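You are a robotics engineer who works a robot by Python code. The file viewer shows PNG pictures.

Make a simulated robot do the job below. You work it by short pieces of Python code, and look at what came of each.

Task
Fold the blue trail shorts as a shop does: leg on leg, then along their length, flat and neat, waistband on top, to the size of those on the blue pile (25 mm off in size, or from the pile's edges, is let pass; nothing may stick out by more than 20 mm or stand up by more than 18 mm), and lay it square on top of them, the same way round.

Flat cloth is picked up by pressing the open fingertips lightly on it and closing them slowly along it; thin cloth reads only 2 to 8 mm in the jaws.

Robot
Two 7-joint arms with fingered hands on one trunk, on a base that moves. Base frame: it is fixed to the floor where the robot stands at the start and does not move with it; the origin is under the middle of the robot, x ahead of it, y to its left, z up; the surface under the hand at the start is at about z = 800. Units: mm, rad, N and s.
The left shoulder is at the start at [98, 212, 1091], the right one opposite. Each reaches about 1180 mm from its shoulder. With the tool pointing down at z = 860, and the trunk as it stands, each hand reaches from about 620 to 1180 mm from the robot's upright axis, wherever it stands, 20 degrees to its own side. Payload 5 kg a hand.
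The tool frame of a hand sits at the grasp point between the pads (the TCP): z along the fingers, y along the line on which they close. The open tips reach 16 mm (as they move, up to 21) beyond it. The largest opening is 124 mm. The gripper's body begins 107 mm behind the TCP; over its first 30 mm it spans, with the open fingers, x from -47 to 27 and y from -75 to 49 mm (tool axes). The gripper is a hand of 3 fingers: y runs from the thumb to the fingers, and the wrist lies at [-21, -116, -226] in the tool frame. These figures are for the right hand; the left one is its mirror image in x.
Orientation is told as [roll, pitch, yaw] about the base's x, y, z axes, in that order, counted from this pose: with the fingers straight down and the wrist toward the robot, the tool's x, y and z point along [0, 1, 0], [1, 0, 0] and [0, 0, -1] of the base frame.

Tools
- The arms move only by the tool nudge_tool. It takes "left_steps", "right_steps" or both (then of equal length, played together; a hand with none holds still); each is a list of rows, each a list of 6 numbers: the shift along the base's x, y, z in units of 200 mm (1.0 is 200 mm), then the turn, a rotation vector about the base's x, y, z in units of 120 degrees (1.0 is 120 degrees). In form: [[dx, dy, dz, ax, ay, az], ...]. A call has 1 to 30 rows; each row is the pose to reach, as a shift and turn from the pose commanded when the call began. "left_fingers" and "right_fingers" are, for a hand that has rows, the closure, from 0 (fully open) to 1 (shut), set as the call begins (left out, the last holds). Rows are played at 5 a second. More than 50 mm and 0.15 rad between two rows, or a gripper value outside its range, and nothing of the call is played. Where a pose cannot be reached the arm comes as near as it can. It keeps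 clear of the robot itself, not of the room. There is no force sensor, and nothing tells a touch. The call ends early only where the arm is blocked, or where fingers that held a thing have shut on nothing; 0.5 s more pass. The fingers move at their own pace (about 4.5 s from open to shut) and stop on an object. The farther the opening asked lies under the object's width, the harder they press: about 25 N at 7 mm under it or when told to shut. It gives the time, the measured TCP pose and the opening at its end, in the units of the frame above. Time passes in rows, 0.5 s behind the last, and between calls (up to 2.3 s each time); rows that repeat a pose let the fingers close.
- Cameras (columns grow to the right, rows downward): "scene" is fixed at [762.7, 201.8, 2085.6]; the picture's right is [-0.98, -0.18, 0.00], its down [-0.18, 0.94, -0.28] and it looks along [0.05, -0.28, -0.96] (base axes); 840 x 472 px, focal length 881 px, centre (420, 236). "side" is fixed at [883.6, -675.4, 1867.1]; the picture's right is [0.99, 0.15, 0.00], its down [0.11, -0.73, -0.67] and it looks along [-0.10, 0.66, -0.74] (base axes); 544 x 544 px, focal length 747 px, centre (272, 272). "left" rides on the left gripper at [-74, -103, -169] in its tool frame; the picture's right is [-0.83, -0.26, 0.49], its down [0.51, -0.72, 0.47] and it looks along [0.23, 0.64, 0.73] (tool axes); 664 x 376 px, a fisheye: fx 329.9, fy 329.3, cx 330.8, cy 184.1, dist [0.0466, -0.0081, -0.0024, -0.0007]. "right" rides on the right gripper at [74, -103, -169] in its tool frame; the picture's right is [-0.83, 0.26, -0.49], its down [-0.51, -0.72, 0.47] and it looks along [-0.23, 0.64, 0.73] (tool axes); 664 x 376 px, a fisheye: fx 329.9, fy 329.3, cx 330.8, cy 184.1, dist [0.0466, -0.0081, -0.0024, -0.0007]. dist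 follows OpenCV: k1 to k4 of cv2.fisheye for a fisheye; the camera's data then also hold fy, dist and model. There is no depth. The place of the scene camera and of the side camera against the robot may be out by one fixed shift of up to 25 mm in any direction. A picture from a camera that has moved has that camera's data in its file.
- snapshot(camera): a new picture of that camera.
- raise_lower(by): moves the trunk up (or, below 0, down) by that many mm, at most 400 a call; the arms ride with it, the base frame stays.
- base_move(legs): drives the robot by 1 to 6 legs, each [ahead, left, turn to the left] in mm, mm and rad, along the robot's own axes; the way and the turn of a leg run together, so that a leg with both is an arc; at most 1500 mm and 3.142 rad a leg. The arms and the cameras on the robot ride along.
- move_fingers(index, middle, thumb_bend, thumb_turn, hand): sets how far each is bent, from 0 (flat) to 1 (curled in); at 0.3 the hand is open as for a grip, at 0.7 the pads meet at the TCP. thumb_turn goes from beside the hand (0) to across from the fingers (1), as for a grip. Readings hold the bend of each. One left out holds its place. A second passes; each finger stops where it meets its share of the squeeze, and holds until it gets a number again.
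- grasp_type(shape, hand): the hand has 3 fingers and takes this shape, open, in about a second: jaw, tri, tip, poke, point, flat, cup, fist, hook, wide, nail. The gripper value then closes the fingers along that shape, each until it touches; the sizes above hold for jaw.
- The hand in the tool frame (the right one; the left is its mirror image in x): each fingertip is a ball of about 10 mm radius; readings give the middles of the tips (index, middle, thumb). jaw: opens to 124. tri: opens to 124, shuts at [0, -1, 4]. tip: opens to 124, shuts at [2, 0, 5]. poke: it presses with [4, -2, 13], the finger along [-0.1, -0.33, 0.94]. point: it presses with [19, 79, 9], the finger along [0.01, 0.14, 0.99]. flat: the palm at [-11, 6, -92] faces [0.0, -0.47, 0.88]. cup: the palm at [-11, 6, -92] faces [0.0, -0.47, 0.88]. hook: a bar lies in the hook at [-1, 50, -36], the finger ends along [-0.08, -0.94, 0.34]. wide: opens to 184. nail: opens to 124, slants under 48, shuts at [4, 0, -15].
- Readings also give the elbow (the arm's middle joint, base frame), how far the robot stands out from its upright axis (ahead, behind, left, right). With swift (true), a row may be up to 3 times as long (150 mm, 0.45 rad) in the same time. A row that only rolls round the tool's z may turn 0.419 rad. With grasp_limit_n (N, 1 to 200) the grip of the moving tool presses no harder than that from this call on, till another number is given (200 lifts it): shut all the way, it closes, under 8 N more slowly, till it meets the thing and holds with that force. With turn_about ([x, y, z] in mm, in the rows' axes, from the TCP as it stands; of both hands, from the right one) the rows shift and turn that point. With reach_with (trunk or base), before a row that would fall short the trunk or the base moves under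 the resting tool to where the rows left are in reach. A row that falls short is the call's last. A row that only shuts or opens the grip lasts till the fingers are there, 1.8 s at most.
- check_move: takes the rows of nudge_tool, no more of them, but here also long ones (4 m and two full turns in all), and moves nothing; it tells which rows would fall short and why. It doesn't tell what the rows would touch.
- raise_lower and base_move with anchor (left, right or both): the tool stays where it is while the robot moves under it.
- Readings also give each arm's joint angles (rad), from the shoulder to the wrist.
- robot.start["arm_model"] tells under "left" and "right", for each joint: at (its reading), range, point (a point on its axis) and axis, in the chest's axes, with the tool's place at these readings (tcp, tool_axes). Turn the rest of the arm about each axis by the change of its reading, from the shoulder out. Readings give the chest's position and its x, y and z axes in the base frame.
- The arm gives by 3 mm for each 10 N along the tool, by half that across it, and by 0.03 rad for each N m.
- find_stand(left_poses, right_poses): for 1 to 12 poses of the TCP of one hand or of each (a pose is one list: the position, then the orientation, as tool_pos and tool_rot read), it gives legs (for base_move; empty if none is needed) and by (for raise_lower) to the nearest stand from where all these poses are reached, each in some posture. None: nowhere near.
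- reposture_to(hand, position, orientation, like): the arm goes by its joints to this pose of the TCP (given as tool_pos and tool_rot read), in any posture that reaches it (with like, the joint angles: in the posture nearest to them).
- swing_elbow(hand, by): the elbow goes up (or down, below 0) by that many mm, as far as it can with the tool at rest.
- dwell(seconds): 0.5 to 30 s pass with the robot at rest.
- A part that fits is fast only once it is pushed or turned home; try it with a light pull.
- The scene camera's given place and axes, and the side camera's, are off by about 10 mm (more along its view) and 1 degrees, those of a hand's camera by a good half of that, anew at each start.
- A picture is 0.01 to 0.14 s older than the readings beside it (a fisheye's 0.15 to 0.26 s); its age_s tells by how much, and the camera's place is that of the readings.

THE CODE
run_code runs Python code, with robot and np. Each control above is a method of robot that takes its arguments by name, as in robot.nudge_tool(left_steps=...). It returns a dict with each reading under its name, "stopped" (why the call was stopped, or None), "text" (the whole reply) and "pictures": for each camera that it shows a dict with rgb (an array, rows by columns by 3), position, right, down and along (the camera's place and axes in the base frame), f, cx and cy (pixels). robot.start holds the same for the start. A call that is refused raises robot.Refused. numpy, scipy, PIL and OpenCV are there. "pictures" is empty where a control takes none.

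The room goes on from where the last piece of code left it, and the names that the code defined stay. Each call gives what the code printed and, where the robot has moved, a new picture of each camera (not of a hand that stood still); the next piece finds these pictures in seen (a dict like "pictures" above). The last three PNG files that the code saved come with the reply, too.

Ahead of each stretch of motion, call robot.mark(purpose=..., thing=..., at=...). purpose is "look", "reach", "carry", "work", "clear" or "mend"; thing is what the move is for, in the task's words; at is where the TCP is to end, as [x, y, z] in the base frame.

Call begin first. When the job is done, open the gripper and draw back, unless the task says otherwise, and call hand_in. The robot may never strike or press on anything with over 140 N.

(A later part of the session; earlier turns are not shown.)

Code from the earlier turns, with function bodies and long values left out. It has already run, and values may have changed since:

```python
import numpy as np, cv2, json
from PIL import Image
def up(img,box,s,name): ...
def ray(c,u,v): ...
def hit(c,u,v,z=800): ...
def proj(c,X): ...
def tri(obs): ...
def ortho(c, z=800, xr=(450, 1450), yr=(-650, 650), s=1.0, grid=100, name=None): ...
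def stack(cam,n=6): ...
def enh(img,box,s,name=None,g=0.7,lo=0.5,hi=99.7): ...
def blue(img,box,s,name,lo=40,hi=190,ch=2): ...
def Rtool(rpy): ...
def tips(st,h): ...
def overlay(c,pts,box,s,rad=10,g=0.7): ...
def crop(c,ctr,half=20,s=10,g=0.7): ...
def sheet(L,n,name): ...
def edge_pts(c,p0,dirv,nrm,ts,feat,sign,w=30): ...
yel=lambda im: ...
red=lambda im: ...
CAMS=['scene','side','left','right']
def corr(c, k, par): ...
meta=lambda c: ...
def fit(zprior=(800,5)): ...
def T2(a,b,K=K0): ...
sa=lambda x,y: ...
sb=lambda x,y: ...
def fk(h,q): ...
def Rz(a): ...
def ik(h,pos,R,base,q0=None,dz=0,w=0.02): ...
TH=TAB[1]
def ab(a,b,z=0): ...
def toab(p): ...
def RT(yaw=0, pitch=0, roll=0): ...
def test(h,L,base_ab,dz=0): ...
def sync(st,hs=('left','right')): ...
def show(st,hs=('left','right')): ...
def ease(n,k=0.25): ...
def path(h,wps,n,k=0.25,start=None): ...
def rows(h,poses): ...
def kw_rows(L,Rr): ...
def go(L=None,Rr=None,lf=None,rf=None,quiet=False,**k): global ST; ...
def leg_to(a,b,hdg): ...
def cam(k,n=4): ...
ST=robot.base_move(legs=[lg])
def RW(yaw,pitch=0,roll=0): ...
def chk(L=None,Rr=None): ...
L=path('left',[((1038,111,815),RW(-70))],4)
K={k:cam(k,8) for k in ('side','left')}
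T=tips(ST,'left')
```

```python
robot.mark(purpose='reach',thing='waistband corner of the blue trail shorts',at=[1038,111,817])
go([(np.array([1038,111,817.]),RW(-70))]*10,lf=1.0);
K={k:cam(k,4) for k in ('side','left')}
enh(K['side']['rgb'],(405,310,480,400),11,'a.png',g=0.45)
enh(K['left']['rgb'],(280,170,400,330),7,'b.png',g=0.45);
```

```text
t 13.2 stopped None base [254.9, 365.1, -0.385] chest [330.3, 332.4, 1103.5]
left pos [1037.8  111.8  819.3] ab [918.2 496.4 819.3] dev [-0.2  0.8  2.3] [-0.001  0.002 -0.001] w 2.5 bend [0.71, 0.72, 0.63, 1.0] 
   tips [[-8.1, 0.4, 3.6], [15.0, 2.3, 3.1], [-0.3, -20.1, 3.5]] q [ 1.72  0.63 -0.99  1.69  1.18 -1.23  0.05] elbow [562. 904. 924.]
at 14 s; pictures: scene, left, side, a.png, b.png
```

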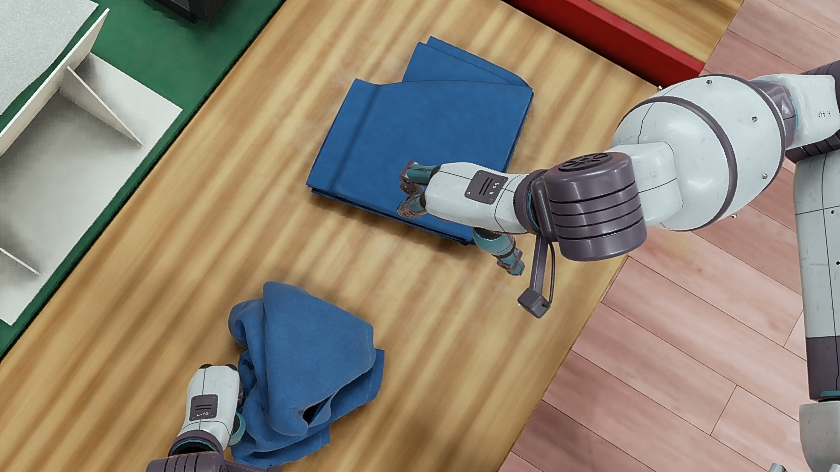

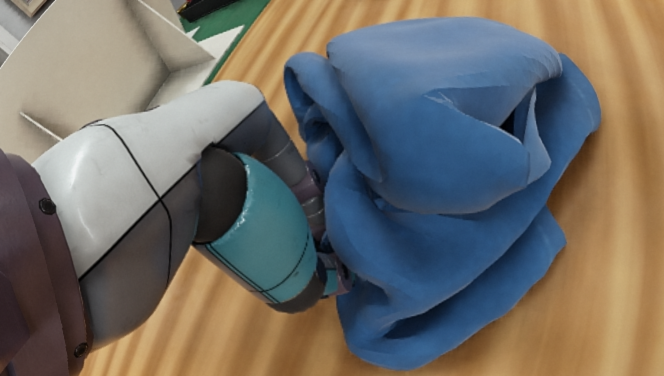

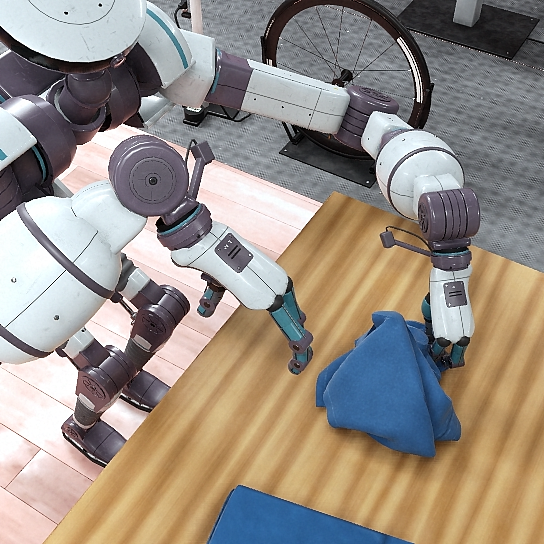

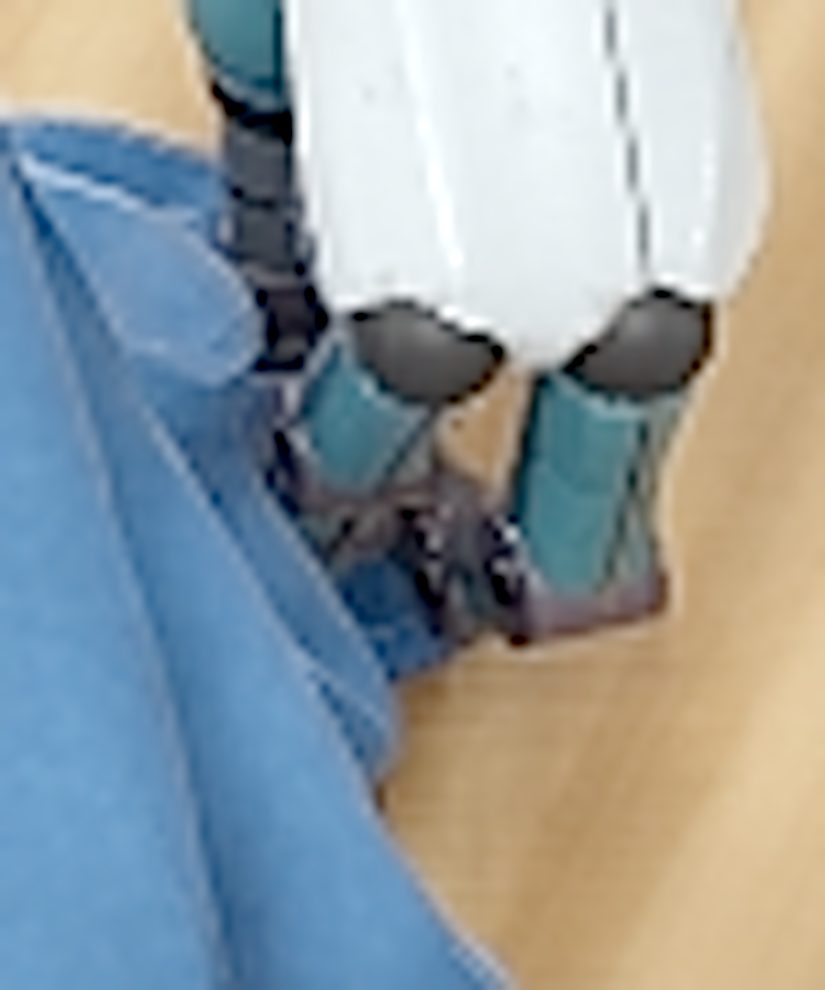

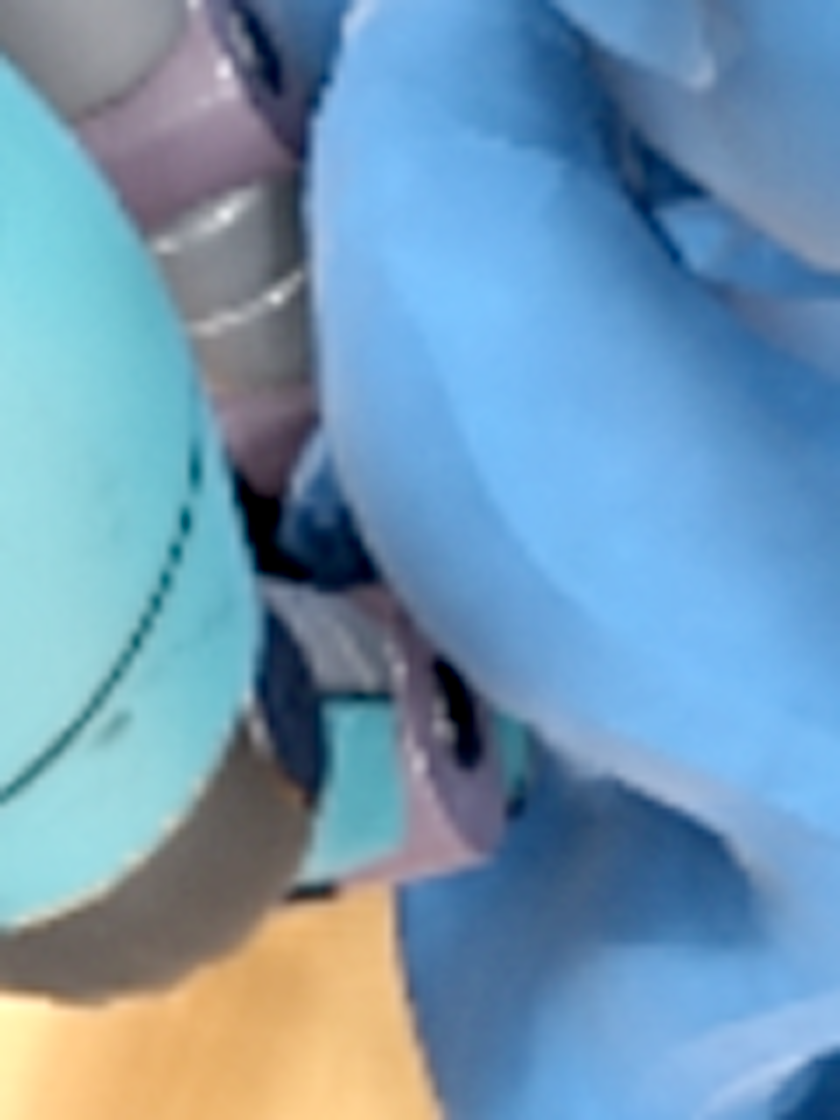

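```python
L=path('left',[((1048,116,850),RW(-70)),((1060,130,1000),RW(-58))],9)
robot.mark(purpose='work',thing='blue trail shorts, lifted to hang them out',at=[1060,130,1000])
go(L);
K={k:cam(k,4) for k in ('side','left')}
enh(K['side']['rgb'],(300,220,520,470),4.5,'a.png',g=0.6);
```

```text
t 15.8 stopped None base [254.9, 365.1, -0.385] chest [330.9, 332.0, 1103.0]
left pos [1060.5  130.2  999.7] ab [932.2 522.1 999.7] dev [ 0.5  0.2 -0.3] [0. 0. 0.] w 0.0 bend [0.7, 0.72, 0.65, 1.0] 
   tips [[-6.9, 3.2, 4.9], [14.5, 0.2, 3.6], [0.2, -18.0, 2.9]] q [ 1.96  0.62 -0.93  1.68  1.22 -1.46  0.28] elbow [ 594.  902. 1016.]
at 16 s; pictures: scene, left, side, a.png
```

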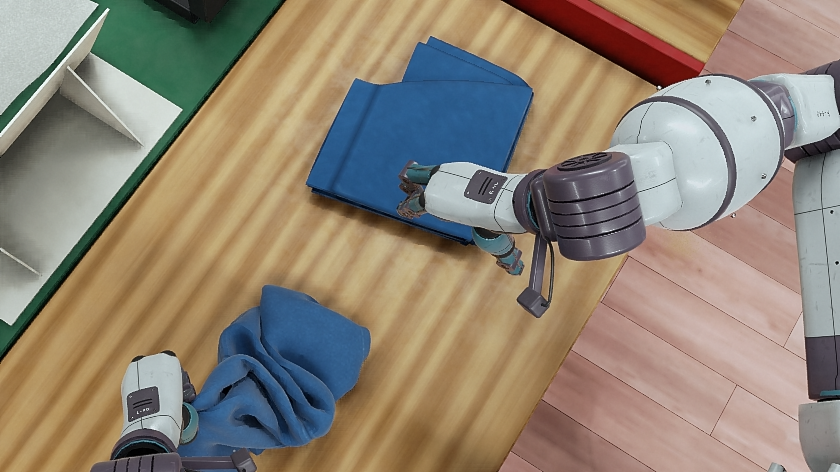

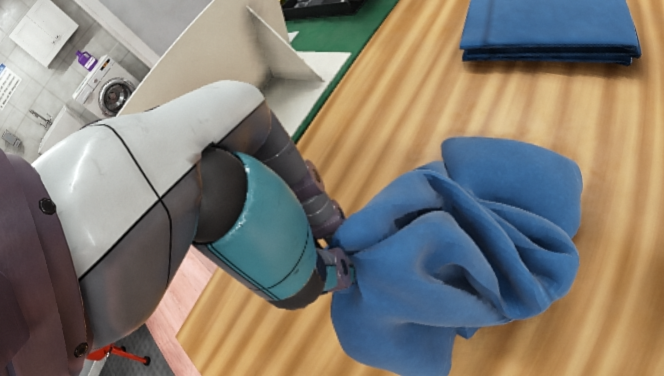

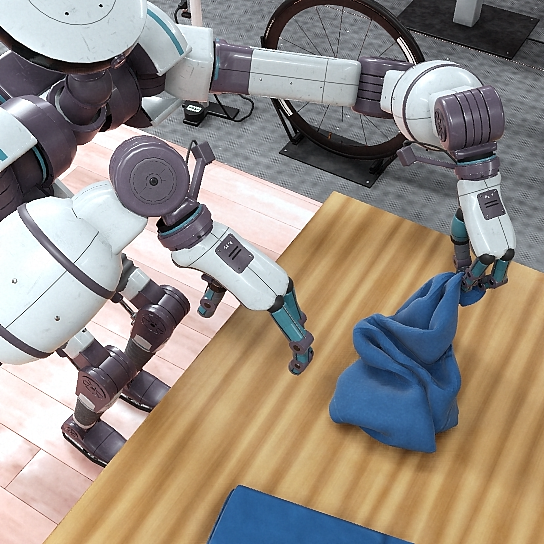

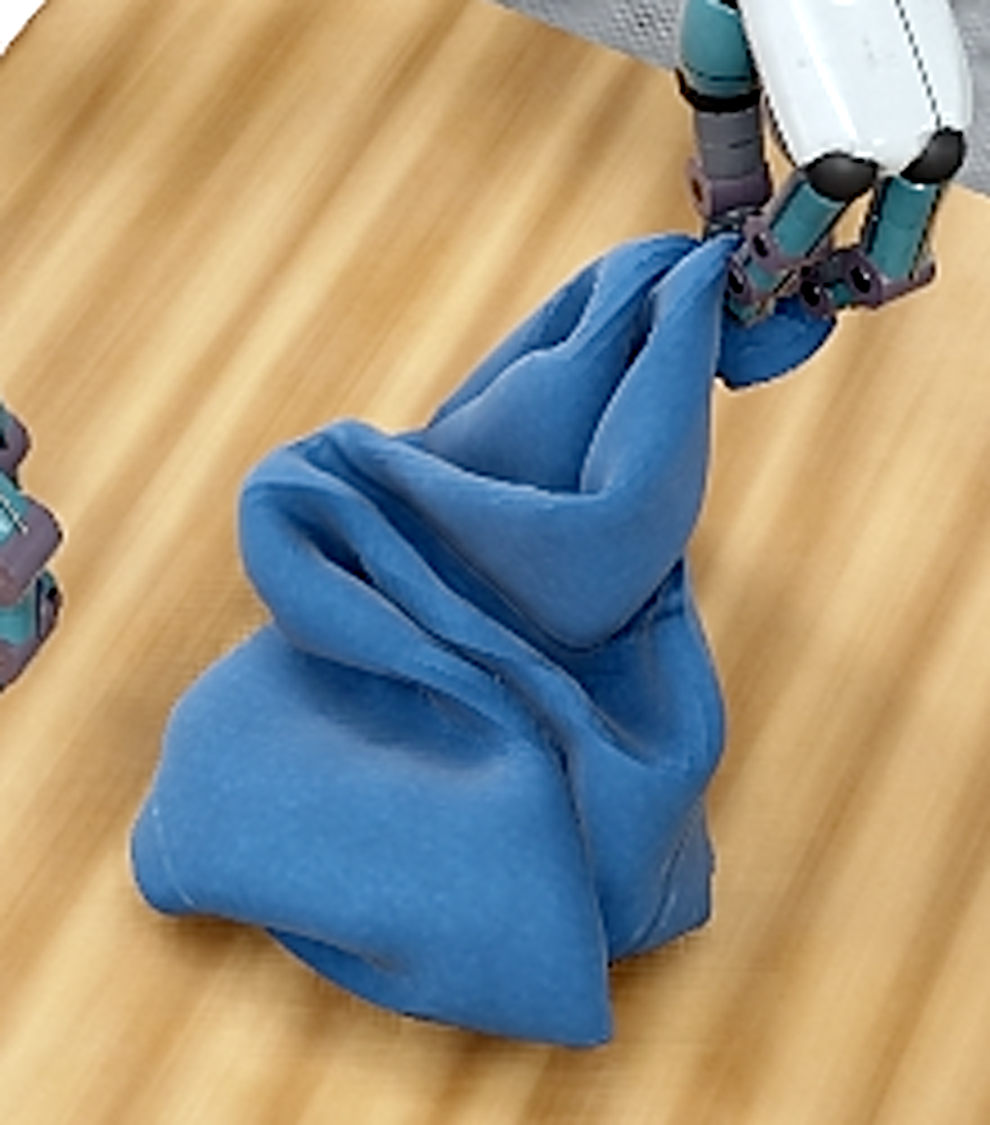

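```python
L=path('left',[(ab(890,500,1200),RT(-20,-8,-10)),(ab(870,500,1450),RT(-5,-20,-25))],16)
chk(L)
robot.mark(purpose='work',thing='blue trail shorts, lifted to hang them out',at=[float(v) for v in L[-1][0]])
go(L+[L[-1]]*2);
K={k:cam(k,4) for k in CAMS}
enh(K['side']['rgb'],(300,0,544,420),2.8,'a.png',g=0.6);
enh(K['right']['rgb'],(0,0,400,300),3,'b.png',g=0.8);
```

```text
left max step 36.9 0.062
every row is in reach
left fingertips at the last pose, as now bent (base frame): [[994.0, 125.0, 1449.0], [1003.0, 143.0, 1441.0], [980.0, 140.0, 1441.0]]
t 21.0 stopped None base [255.0, 365.1, -0.385] chest [330.6, 332.8, 1106.5]
left pos [ 995.2  134.5 1449.7] ab [ 870.2  501.3 1449.7] dev [ 0.7  1.2 -0.3] [ 0.    -0.    -0.002] w 0.0 bend [0.7, 0.72, 0.65, 1.0] 
   tips [[-6.9, 3.2, 4.9], [15.0, -0.8, 4.0], [0.4, -17.7, 2.6]] q [ 2.43  0.5  -0.7   1.53  1.19 -1.62  0.89] elbow [ 608.  854. 1224.]
at 22 s; pictures: scene, left, side, a.png, b.png
```

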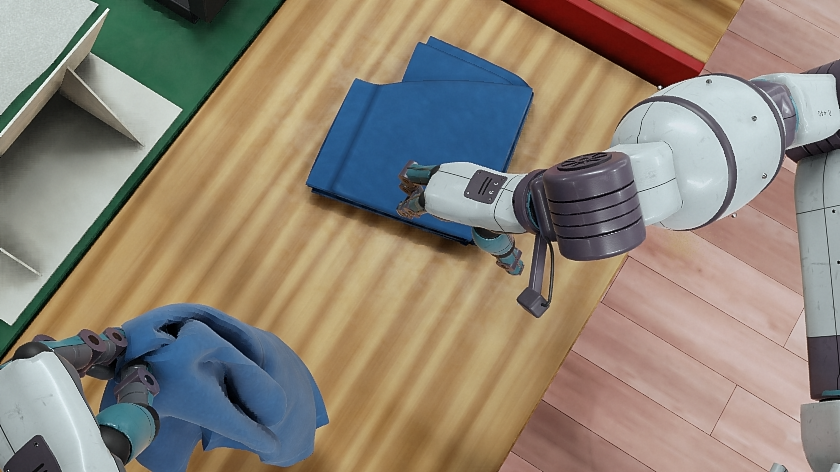

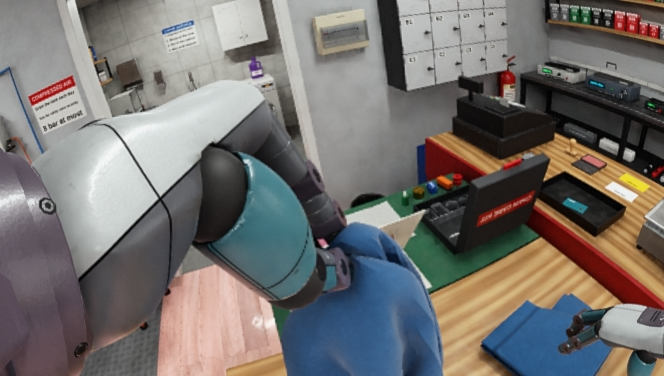

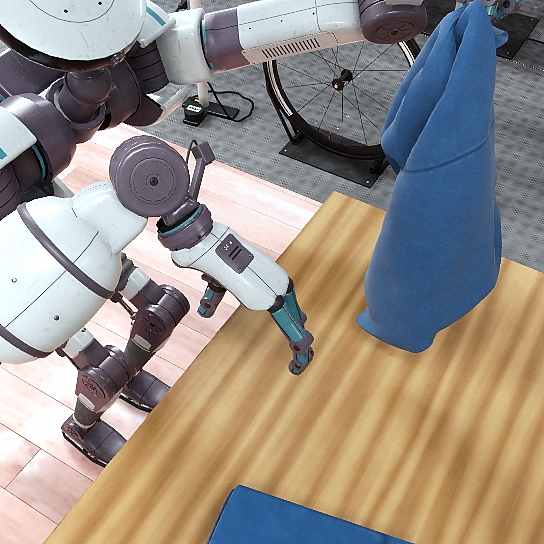

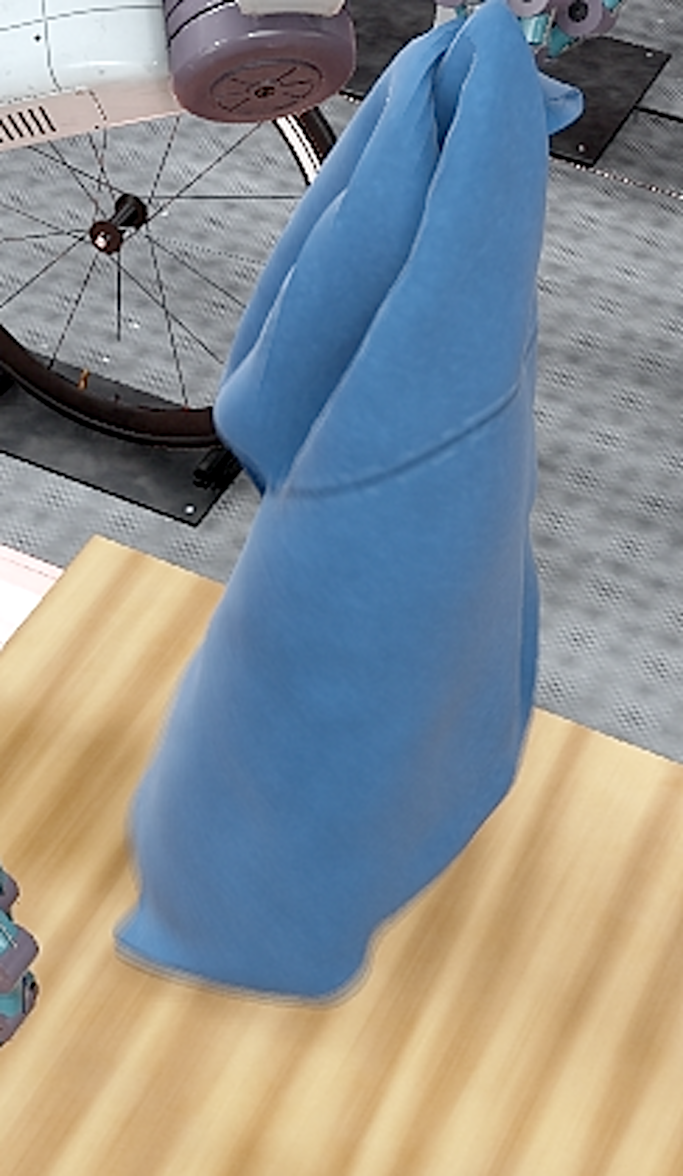

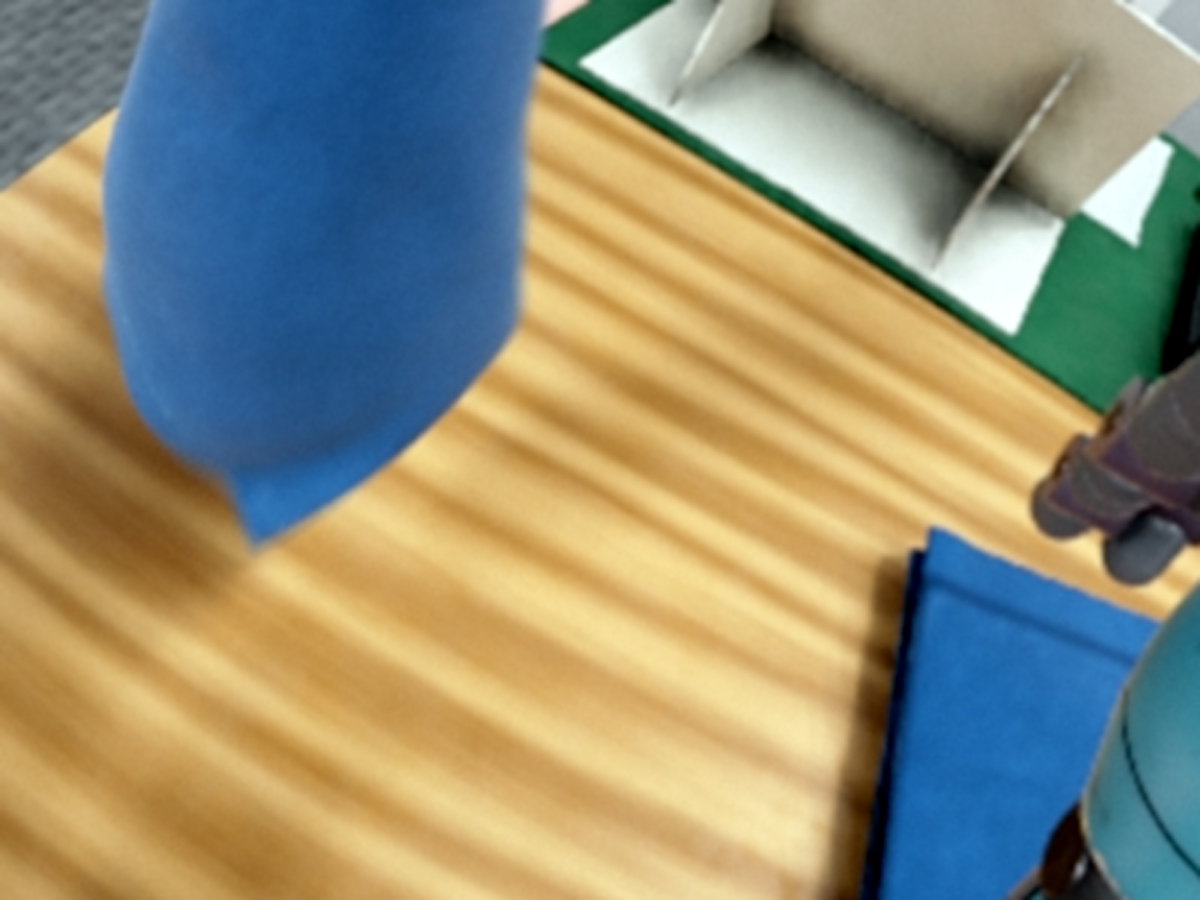

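```python
K={k:cam(k,6) for k in CAMS}
enh(K['side']['rgb'],(420,0,544,320),4,'a.png',g=0.6);
enh(K['scene']['rgb'],(60,280,350,472),4.2,'b.png',g=0.6);
enh(K['left']['rgb'],(260,190,480,376),5,'c.png',g=0.6);
```

```text
at 25 s; pictures: a.png, b.png, c.png
```

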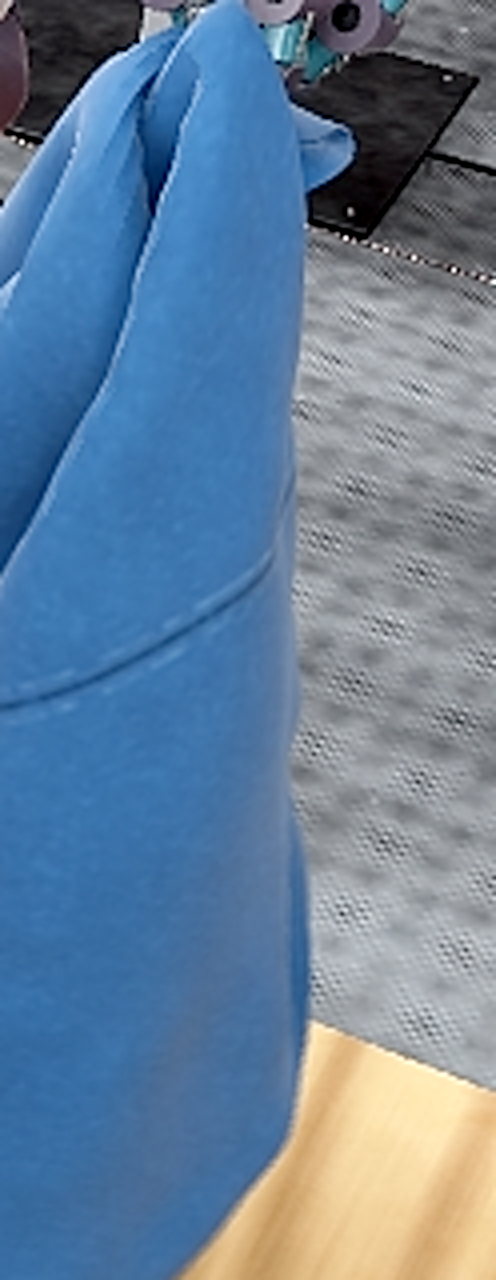

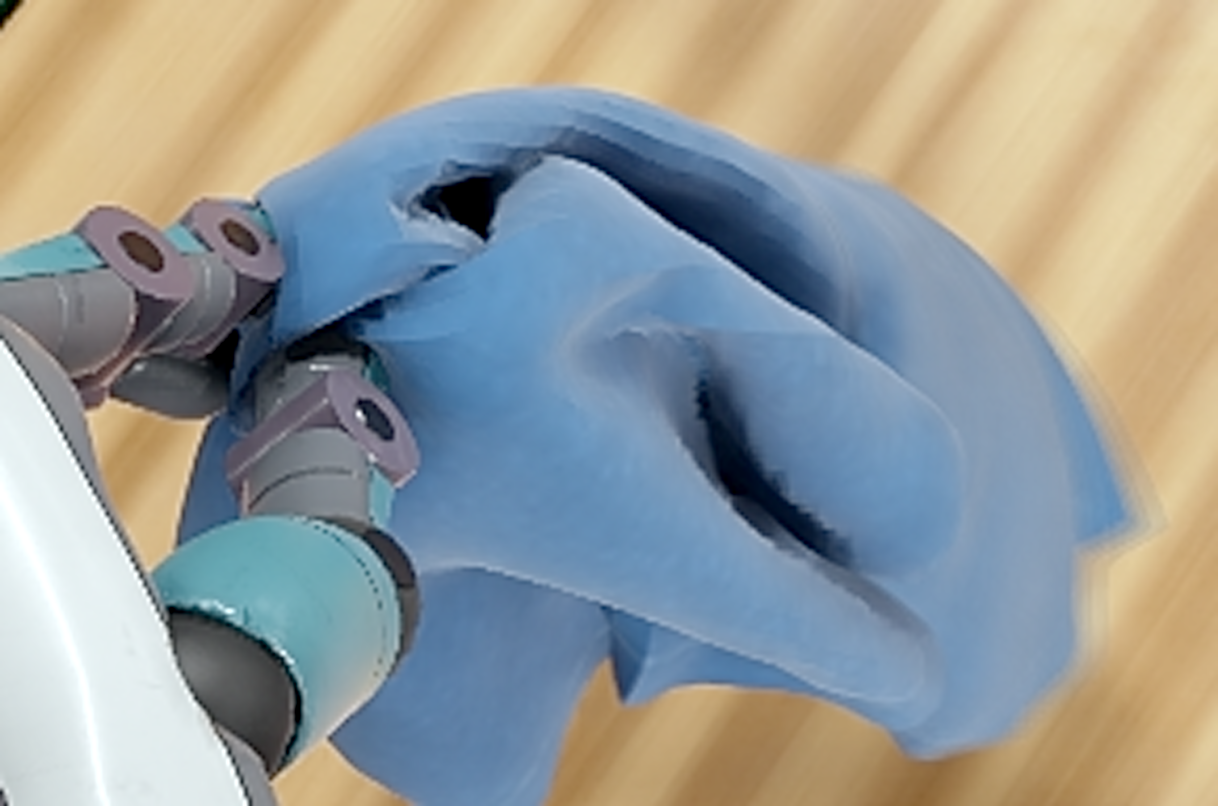

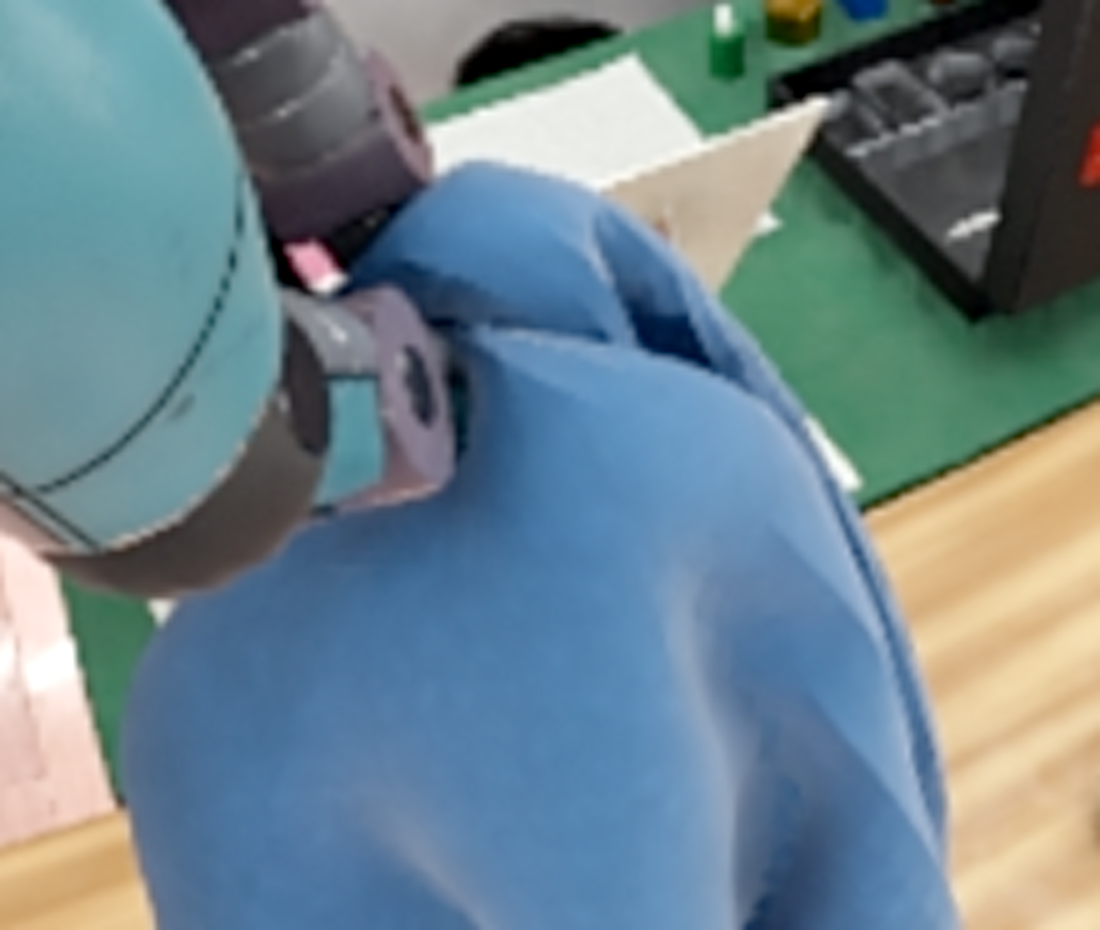

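```python
X,r=tri([(K['side'],357,321),(K['right'],85,183),(K['scene'],328,421)]);print(toab(X),r)
test('left',[((870,500,1450),RT(-5,-20,-25)),((840,500,1430),RT(-50,-20,-15)),((800,480,1410),RT(-100,-25,0)),((800,480,1410),RT(-130,-25,0))],(100,434,0))
L=path('left',[(ab(830,490,1440),RT(-55,-22,-12)),(ab(800,480,1420),RT(-105,-25,0))],20)
chk(L);
```

```text
[784.1 441.2 883.5] [array([-1.5,  1.3]), array([ 1.5, -4. ]), array([1.6, 2.5])]
left (870, 500, 1450) err 0 0.00 [ 2.47  0.52 -0.75  1.53  1.22 -1.59  0.92] elbow [ 604.  864. 1232.]
left (840, 500, 1430) err 0 0.00 [ 2.37  0.43 -0.54  1.33  1.61 -1.66  0.2 ] elbow [ 631.  829. 1198.]
left (800, 480, 1410) err 0 0.00 [ 2.31  0.25 -0.37  1.16  1.92 -1.87 -0.44] elbow [ 659.  756. 1177.]
left (800, 480, 1410) err 4 0.02 [ 2.65  0.33 -1.26  0.79  2.81 -1.96 -1.06] elbow [ 611.  772. 1304.]
left max step 5.6 0.105
every row is in reach
left fingertips at the last pose, as now bent (base frame): [[914.0, 142.0, 1417.0], [933.0, 131.0, 1416.0], [932.0, 153.0, 1410.0]]
at 27 s; pictures: scene, side
```

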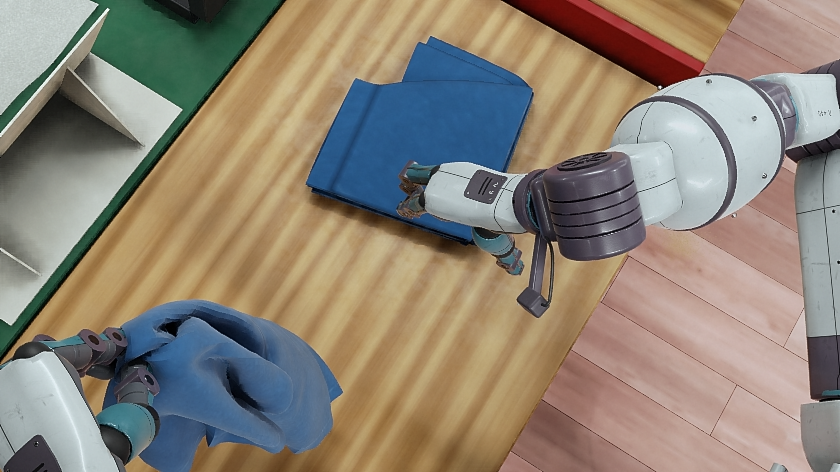

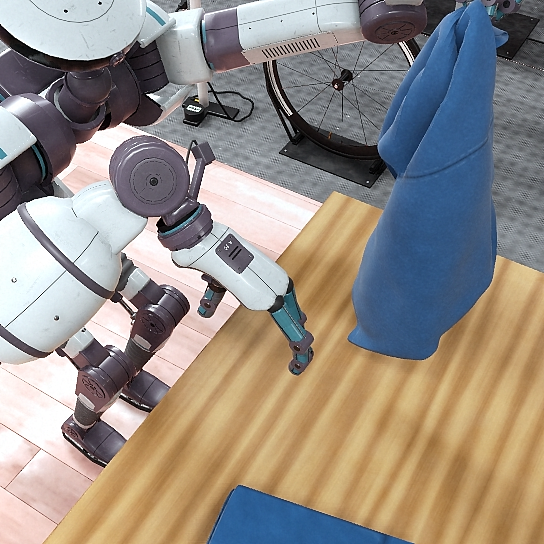

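```python
L=path('left',[(ab(840,500,1440),RT(-55,-22,-12)),(ab(820,500,1410),RT(-100,-22,0)),(ab(820,500,1345),RT(-105,-20,0))],22)
chk(L)
robot.mark(purpose='work',thing='blue trail shorts, turned to offer the free waist corner',at=[float(v) for v in L[-1][0]])
go(L);
K={k:cam(k,2) for k in CAMS}
enh(K['side']['rgb'],(280,20,520,400),3,'a.png',g=0.6);
enh(K['right']['rgb'],(0,0,400,300),3,'b.png',g=0.8);
```

```text
left max step 21.0 0.103
every row is in reach
left fingertips at the last pose, as now bent (base frame): [[940.0, 153.0, 1341.0], [960.0, 143.0, 1341.0], [959.0, 165.0, 1336.0]]
t 33.6 stopped None base [254.9, 365.1, -0.385] chest [331.2, 332.6, 1101.7]
left pos [ 948.5  152.6 1344.7] ab [ 820.1  500.4 1344.7] dev [ 0.2  0.3 -0.3] [-0.     0.003  0.002] w 0.0 bend [0.7, 0.72, 0.65, 1.0] 
   tips [[-8.8, 2.2, 5.0], [14.8, -1.3, 3.1], [-0.5, -17.9, 3.5]] q [ 2.32  0.39 -0.64  1.14  2.12 -1.83 -0.63] elbow [ 640.  806. 1175.]
at 34 s; pictures: scene, left, side, a.png, b.png
```

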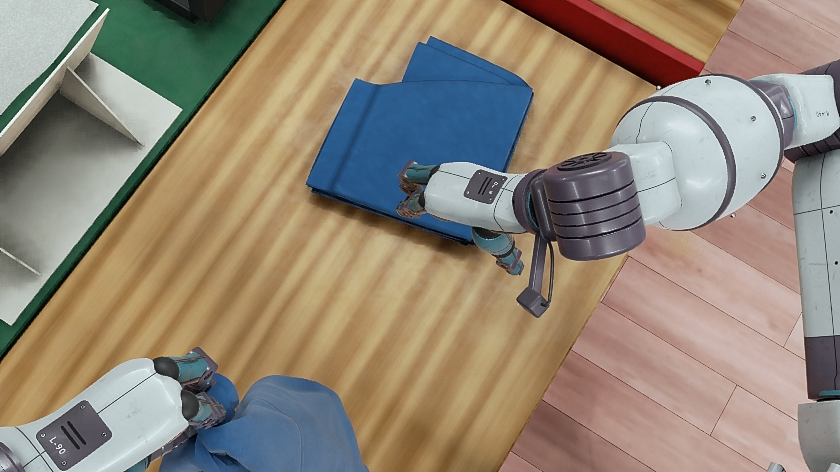

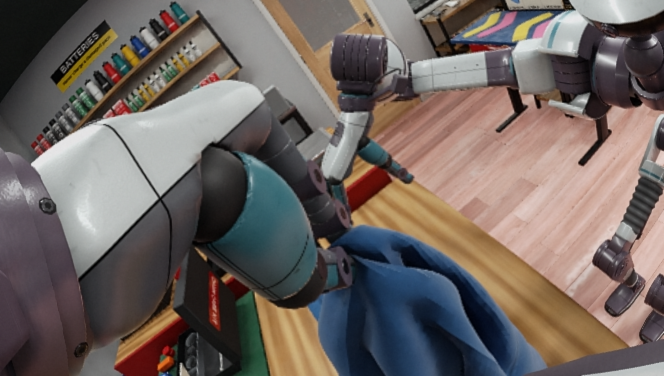

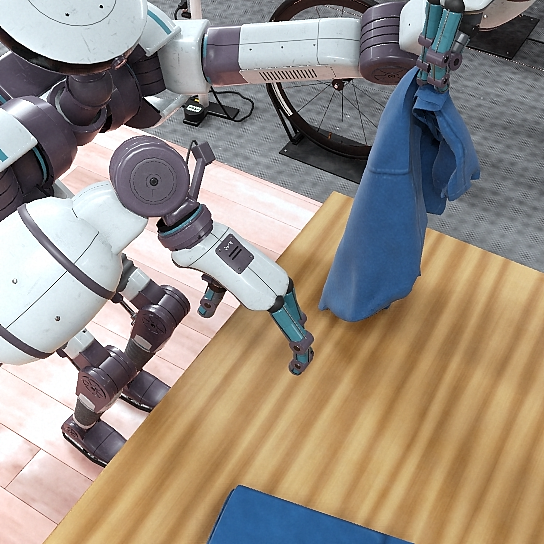

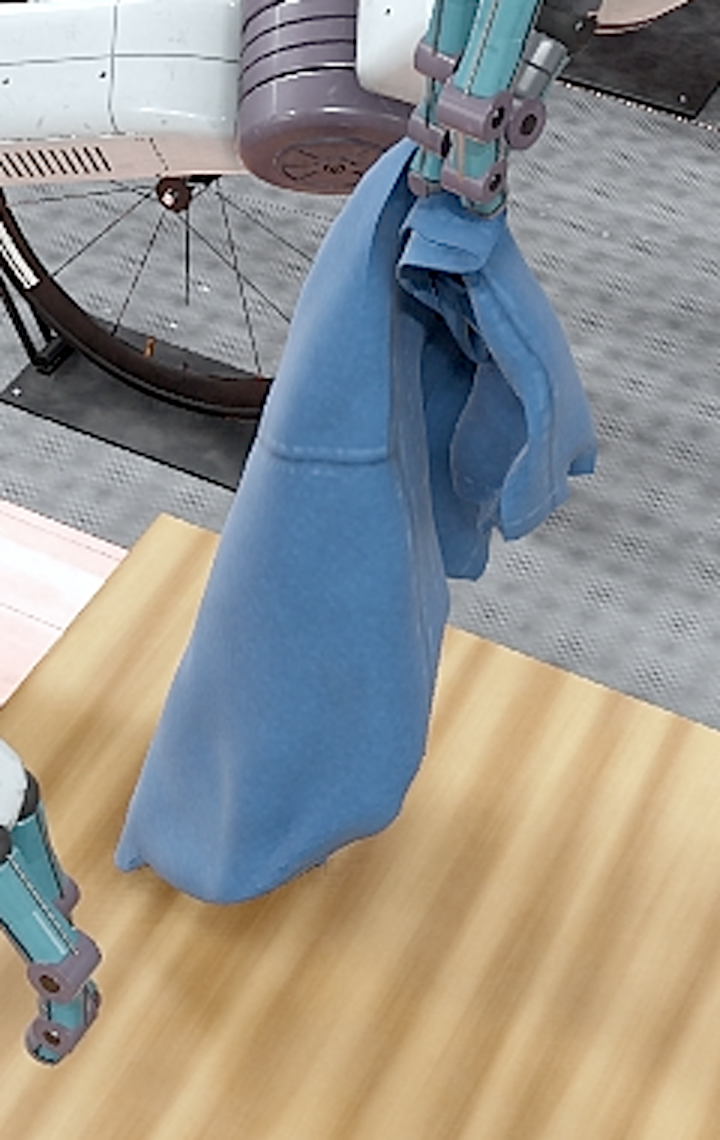

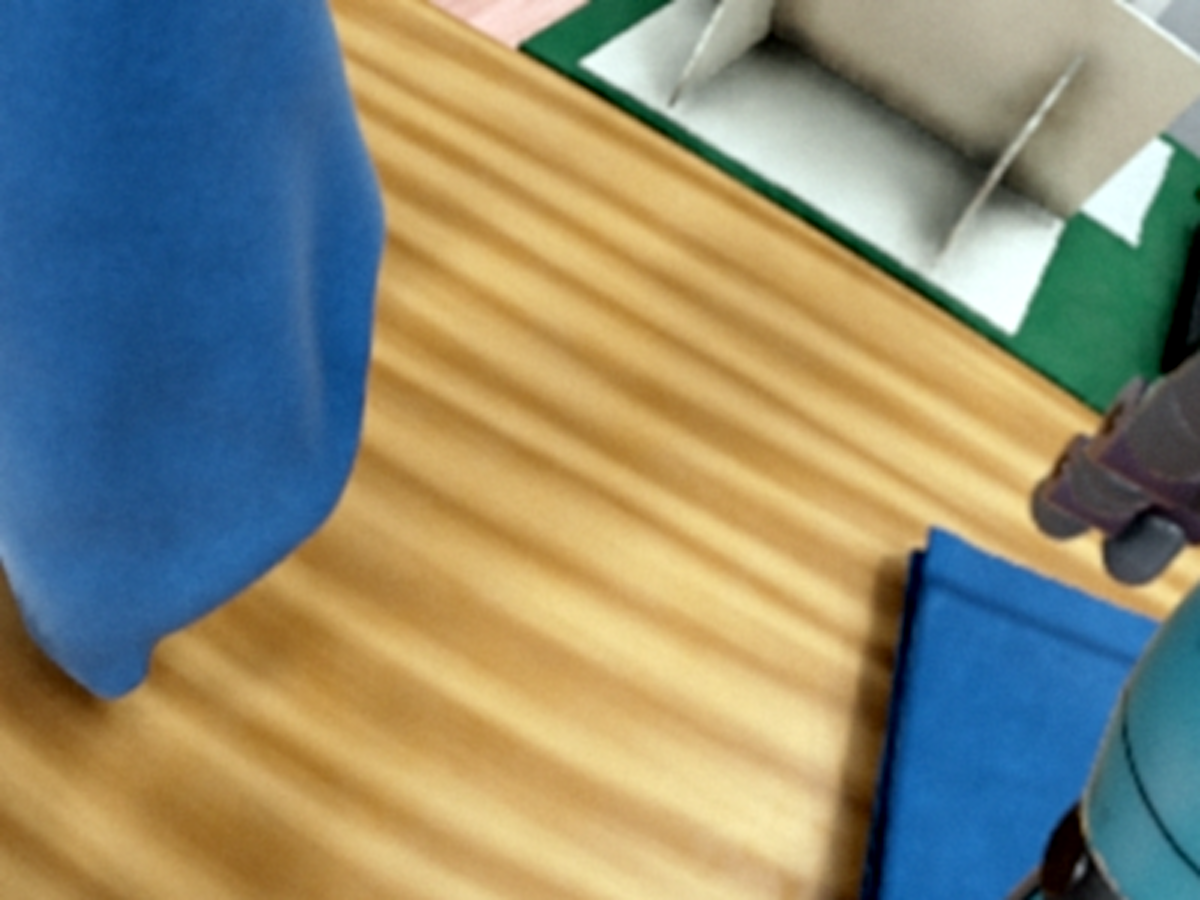

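```python
K={k:cam(k,8) for k in CAMS}
enh(K['side']['rgb'],(370,150,460,330),7,'a.png',g=0.6);
enh(K['side']['rgb'],(385,65,495,225),8,'b.png',g=0.6);
enh(K['scene']['rgb'],(150,340,390,472),5,'c.png',g=0.6);
```

```text
at 37 s; pictures: a.png, b.png, c.png
```

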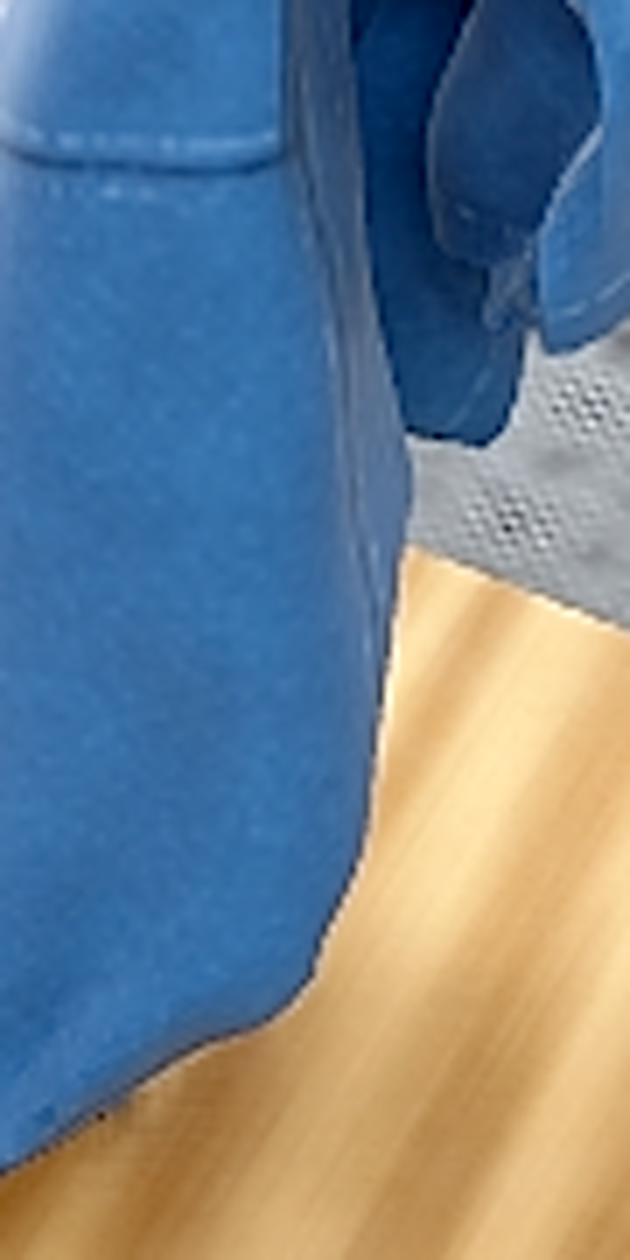

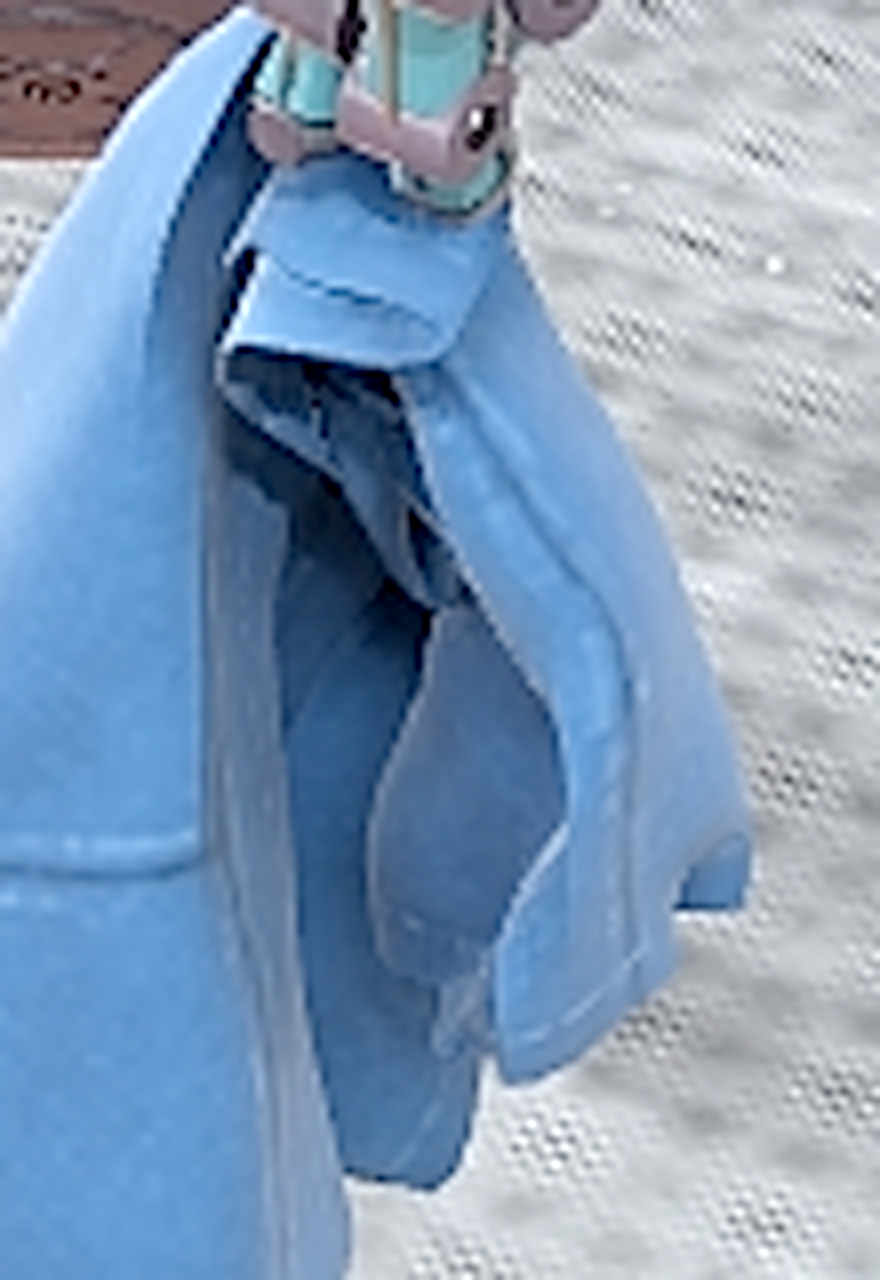

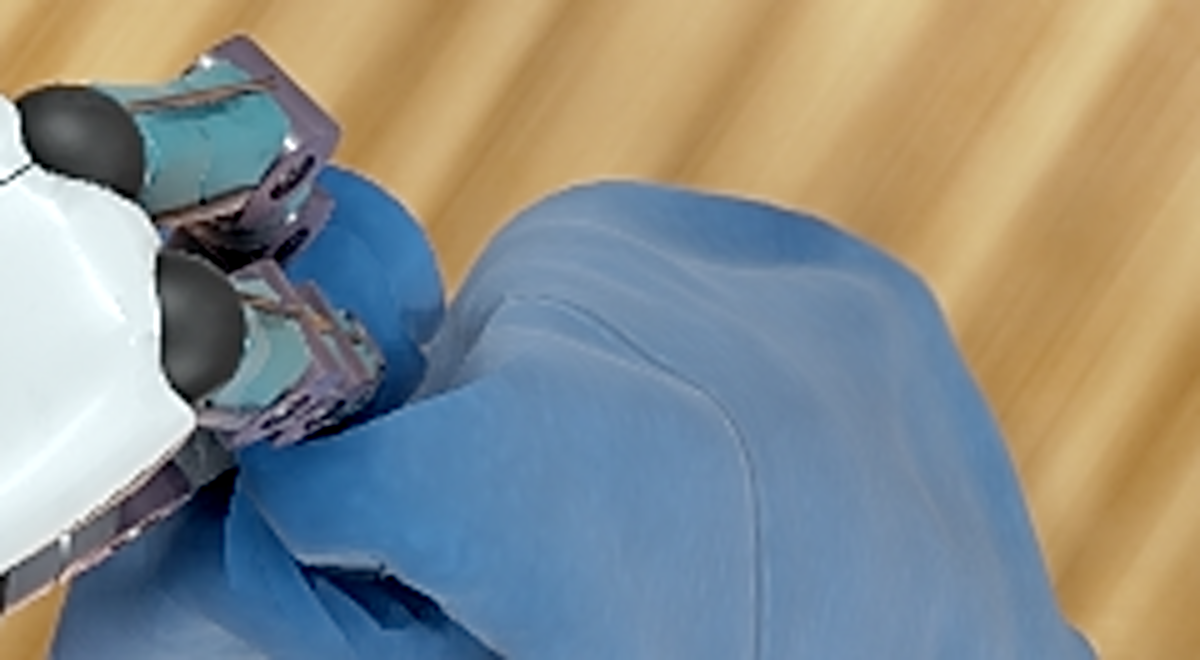

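```python
def test(h,L,base_ab=None,dz=0,q=None):
    if base_ab is None: base=ST['robot x, y, heading']
    else:
        b=ab(base_ab[0],base_ab[1]);base=(b[0],b[1],TH+np.radians(base_ab[2]))
    if q is None: q=ST[h+'_joint angles']
    for p,R in L:
        q,e,er,pts=ik(h,ab(*p),R,base,q,dz)
        print(h,p,'err %.0f %.2f'%(e,er),np.round(q,2),'elbow',toab(pts[3]).round(),'wrist',toab(pts[5]).round())
test('left',[((830,520,1420),RT(-55,-22,-12)),((850,540,1420),RT(0,-15,-30)),((850,540,1400),RT(40,-5,-35)),((850,540,1360),RT(70,0,-35)),((850,540,1360),RT(90,0,-35))])
test('right',[((750,250,1050),RT(0,0,30)),((780,380,1000),RT(-20,0,70)),((800,500,980),RT(-20,0,80)),((800,500,980),RT(-45,0,80)),((800,500,980),RT(0,0,80))])
for z in (1000,1050,1100): print(toab(hit(K['scene'],207,447,z)))
```

```text
left (830, 520, 1420) err 0 0.00 [ 2.41  0.55 -0.69  1.36  1.79 -1.53  0.09] elbow [ 601.  879. 1206.] wrist [ 778.  713. 1577.]
left (850, 540, 1420) err 0 0.00 [ 2.45  0.64 -0.79  1.62  1.32 -1.58  1.05] elbow [ 576.  914. 1216.] wrist [ 690.  671. 1568.]
left (850, 540, 1400) err 0 0.00 [ 2.54  0.56 -0.93  1.7   1.06 -1.95  1.73] elbow [ 584.  880. 1254.] wrist [ 656.  569. 1562.]
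left (850, 540, 1360) err 1 0.01 [ 2.92  0.54 -1.53  1.68  1.34 -1.96  2.35] elbow [ 517.  867. 1374.] wrist [ 672.  483. 1532.]
left (850, 540, 1360) err 30 0.20 [ 2.92  0.51 -1.6   1.64  1.36 -1.96  2.6 ] elbow [ 523.  854. 1377.] wrist [ 699.  470. 1512.]
right (750, 250, 1050) err 0 0.00 [ 2.06  1.24 -1.05  2.23 -1.7   1.17 -1.93] elbow [ 386. -216. 1083.] wrist [ 634.  119. 1235.]
right (780, 380, 1000) err 0 0.00 [ 1.35  0.96 -0.69  2.4  -2.6   0.93 -1.02] elbow [ 413. -153.  890.] wrist [ 596.  214. 1057.]
right (800, 500, 980) err 0 0.00 [ 0.97  0.18 -0.37  2.31 -2.81  1.09 -1.57] elbow [391. 152. 658.] wrist [614. 327. 998.]
right (800, 500, 980) err 32 0.32 [ 0.7  -0.35 -0.1   2.31 -2.81  0.95 -2.2 ] elbow [265. 394. 647.] wrist [593. 334. 938.]
right (800, 500, 980) err 0 0.00 [ 0.99 -0.14 -0.03  2.16 -2.32  1.37 -2.21] elbow [398. 293. 660.] wrist [684. 274. 998.]
[ 879.1  547.2 1000. ]
[ 867.7  543.4 1050. ]
[ 856.4  539.7 1100. ]
at 37 s; pictures: none, as the robot has not moved
```

```python
test('right',[((780,280,1060),RT(0,0,30)),((830,380,1030),RT(-10,0,55)),((860,500,980),RT(-10,0,55)),((860,500,980),RT(-25,0,55)),((860,500,980),RT(10,0,70))])
L=path('left',[(ab(825,503,1410),RT(-95,-20,-3)),(ab(860,520,1425),RT(-20,-15,-25)),(ab(895,540,1410),RT(42,-5,-35)),(ab(900,540,1350),RT(52,-3,-35))],30)
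r=chk(L)
```

```text
right (780, 280, 1060) err 0 0.00 [ 2.05  1.12 -1.03  2.16 -1.75  1.22 -1.9 ] elbow [ 436. -191. 1076.] wrist [ 664.  149. 1245.]
right (830, 380, 1030) err 0 0.00 [ 1.79  0.98 -0.96  2.19 -2.14  0.94 -1.4 ] elbow [ 473. -156.  995.] wrist [ 682.  206. 1142.]
right (860, 500, 980) err 0 0.00 [ 1.76  0.71 -1.05  2.09 -2.4   1.02 -1.28] elbow [554. -61. 945.] wrist [ 712.  326. 1092.]
right (860, 500, 980) err 0 0.00 [ 1.74  0.63 -1.05  2.17 -2.66  1.31 -1.02] elbow [571. -29. 929.] wrist [ 672.  370. 1092.]
right (860, 500, 980) err 0 0.00 [ 1.51  0.66 -0.78  1.91 -1.82  0.73 -1.95] elbow [520. -46. 862.] wrist [ 784.  264. 1037.]
left max step 20.9 0.116
every row is in reach
left fingertips at the last pose, as now bent (base frame): [[1044.0, 151.0, 1351.0], [1032.0, 168.0, 1339.0], [1023.0, 148.0, 1347.0]]
at 37 s; pictures: scene, side
```

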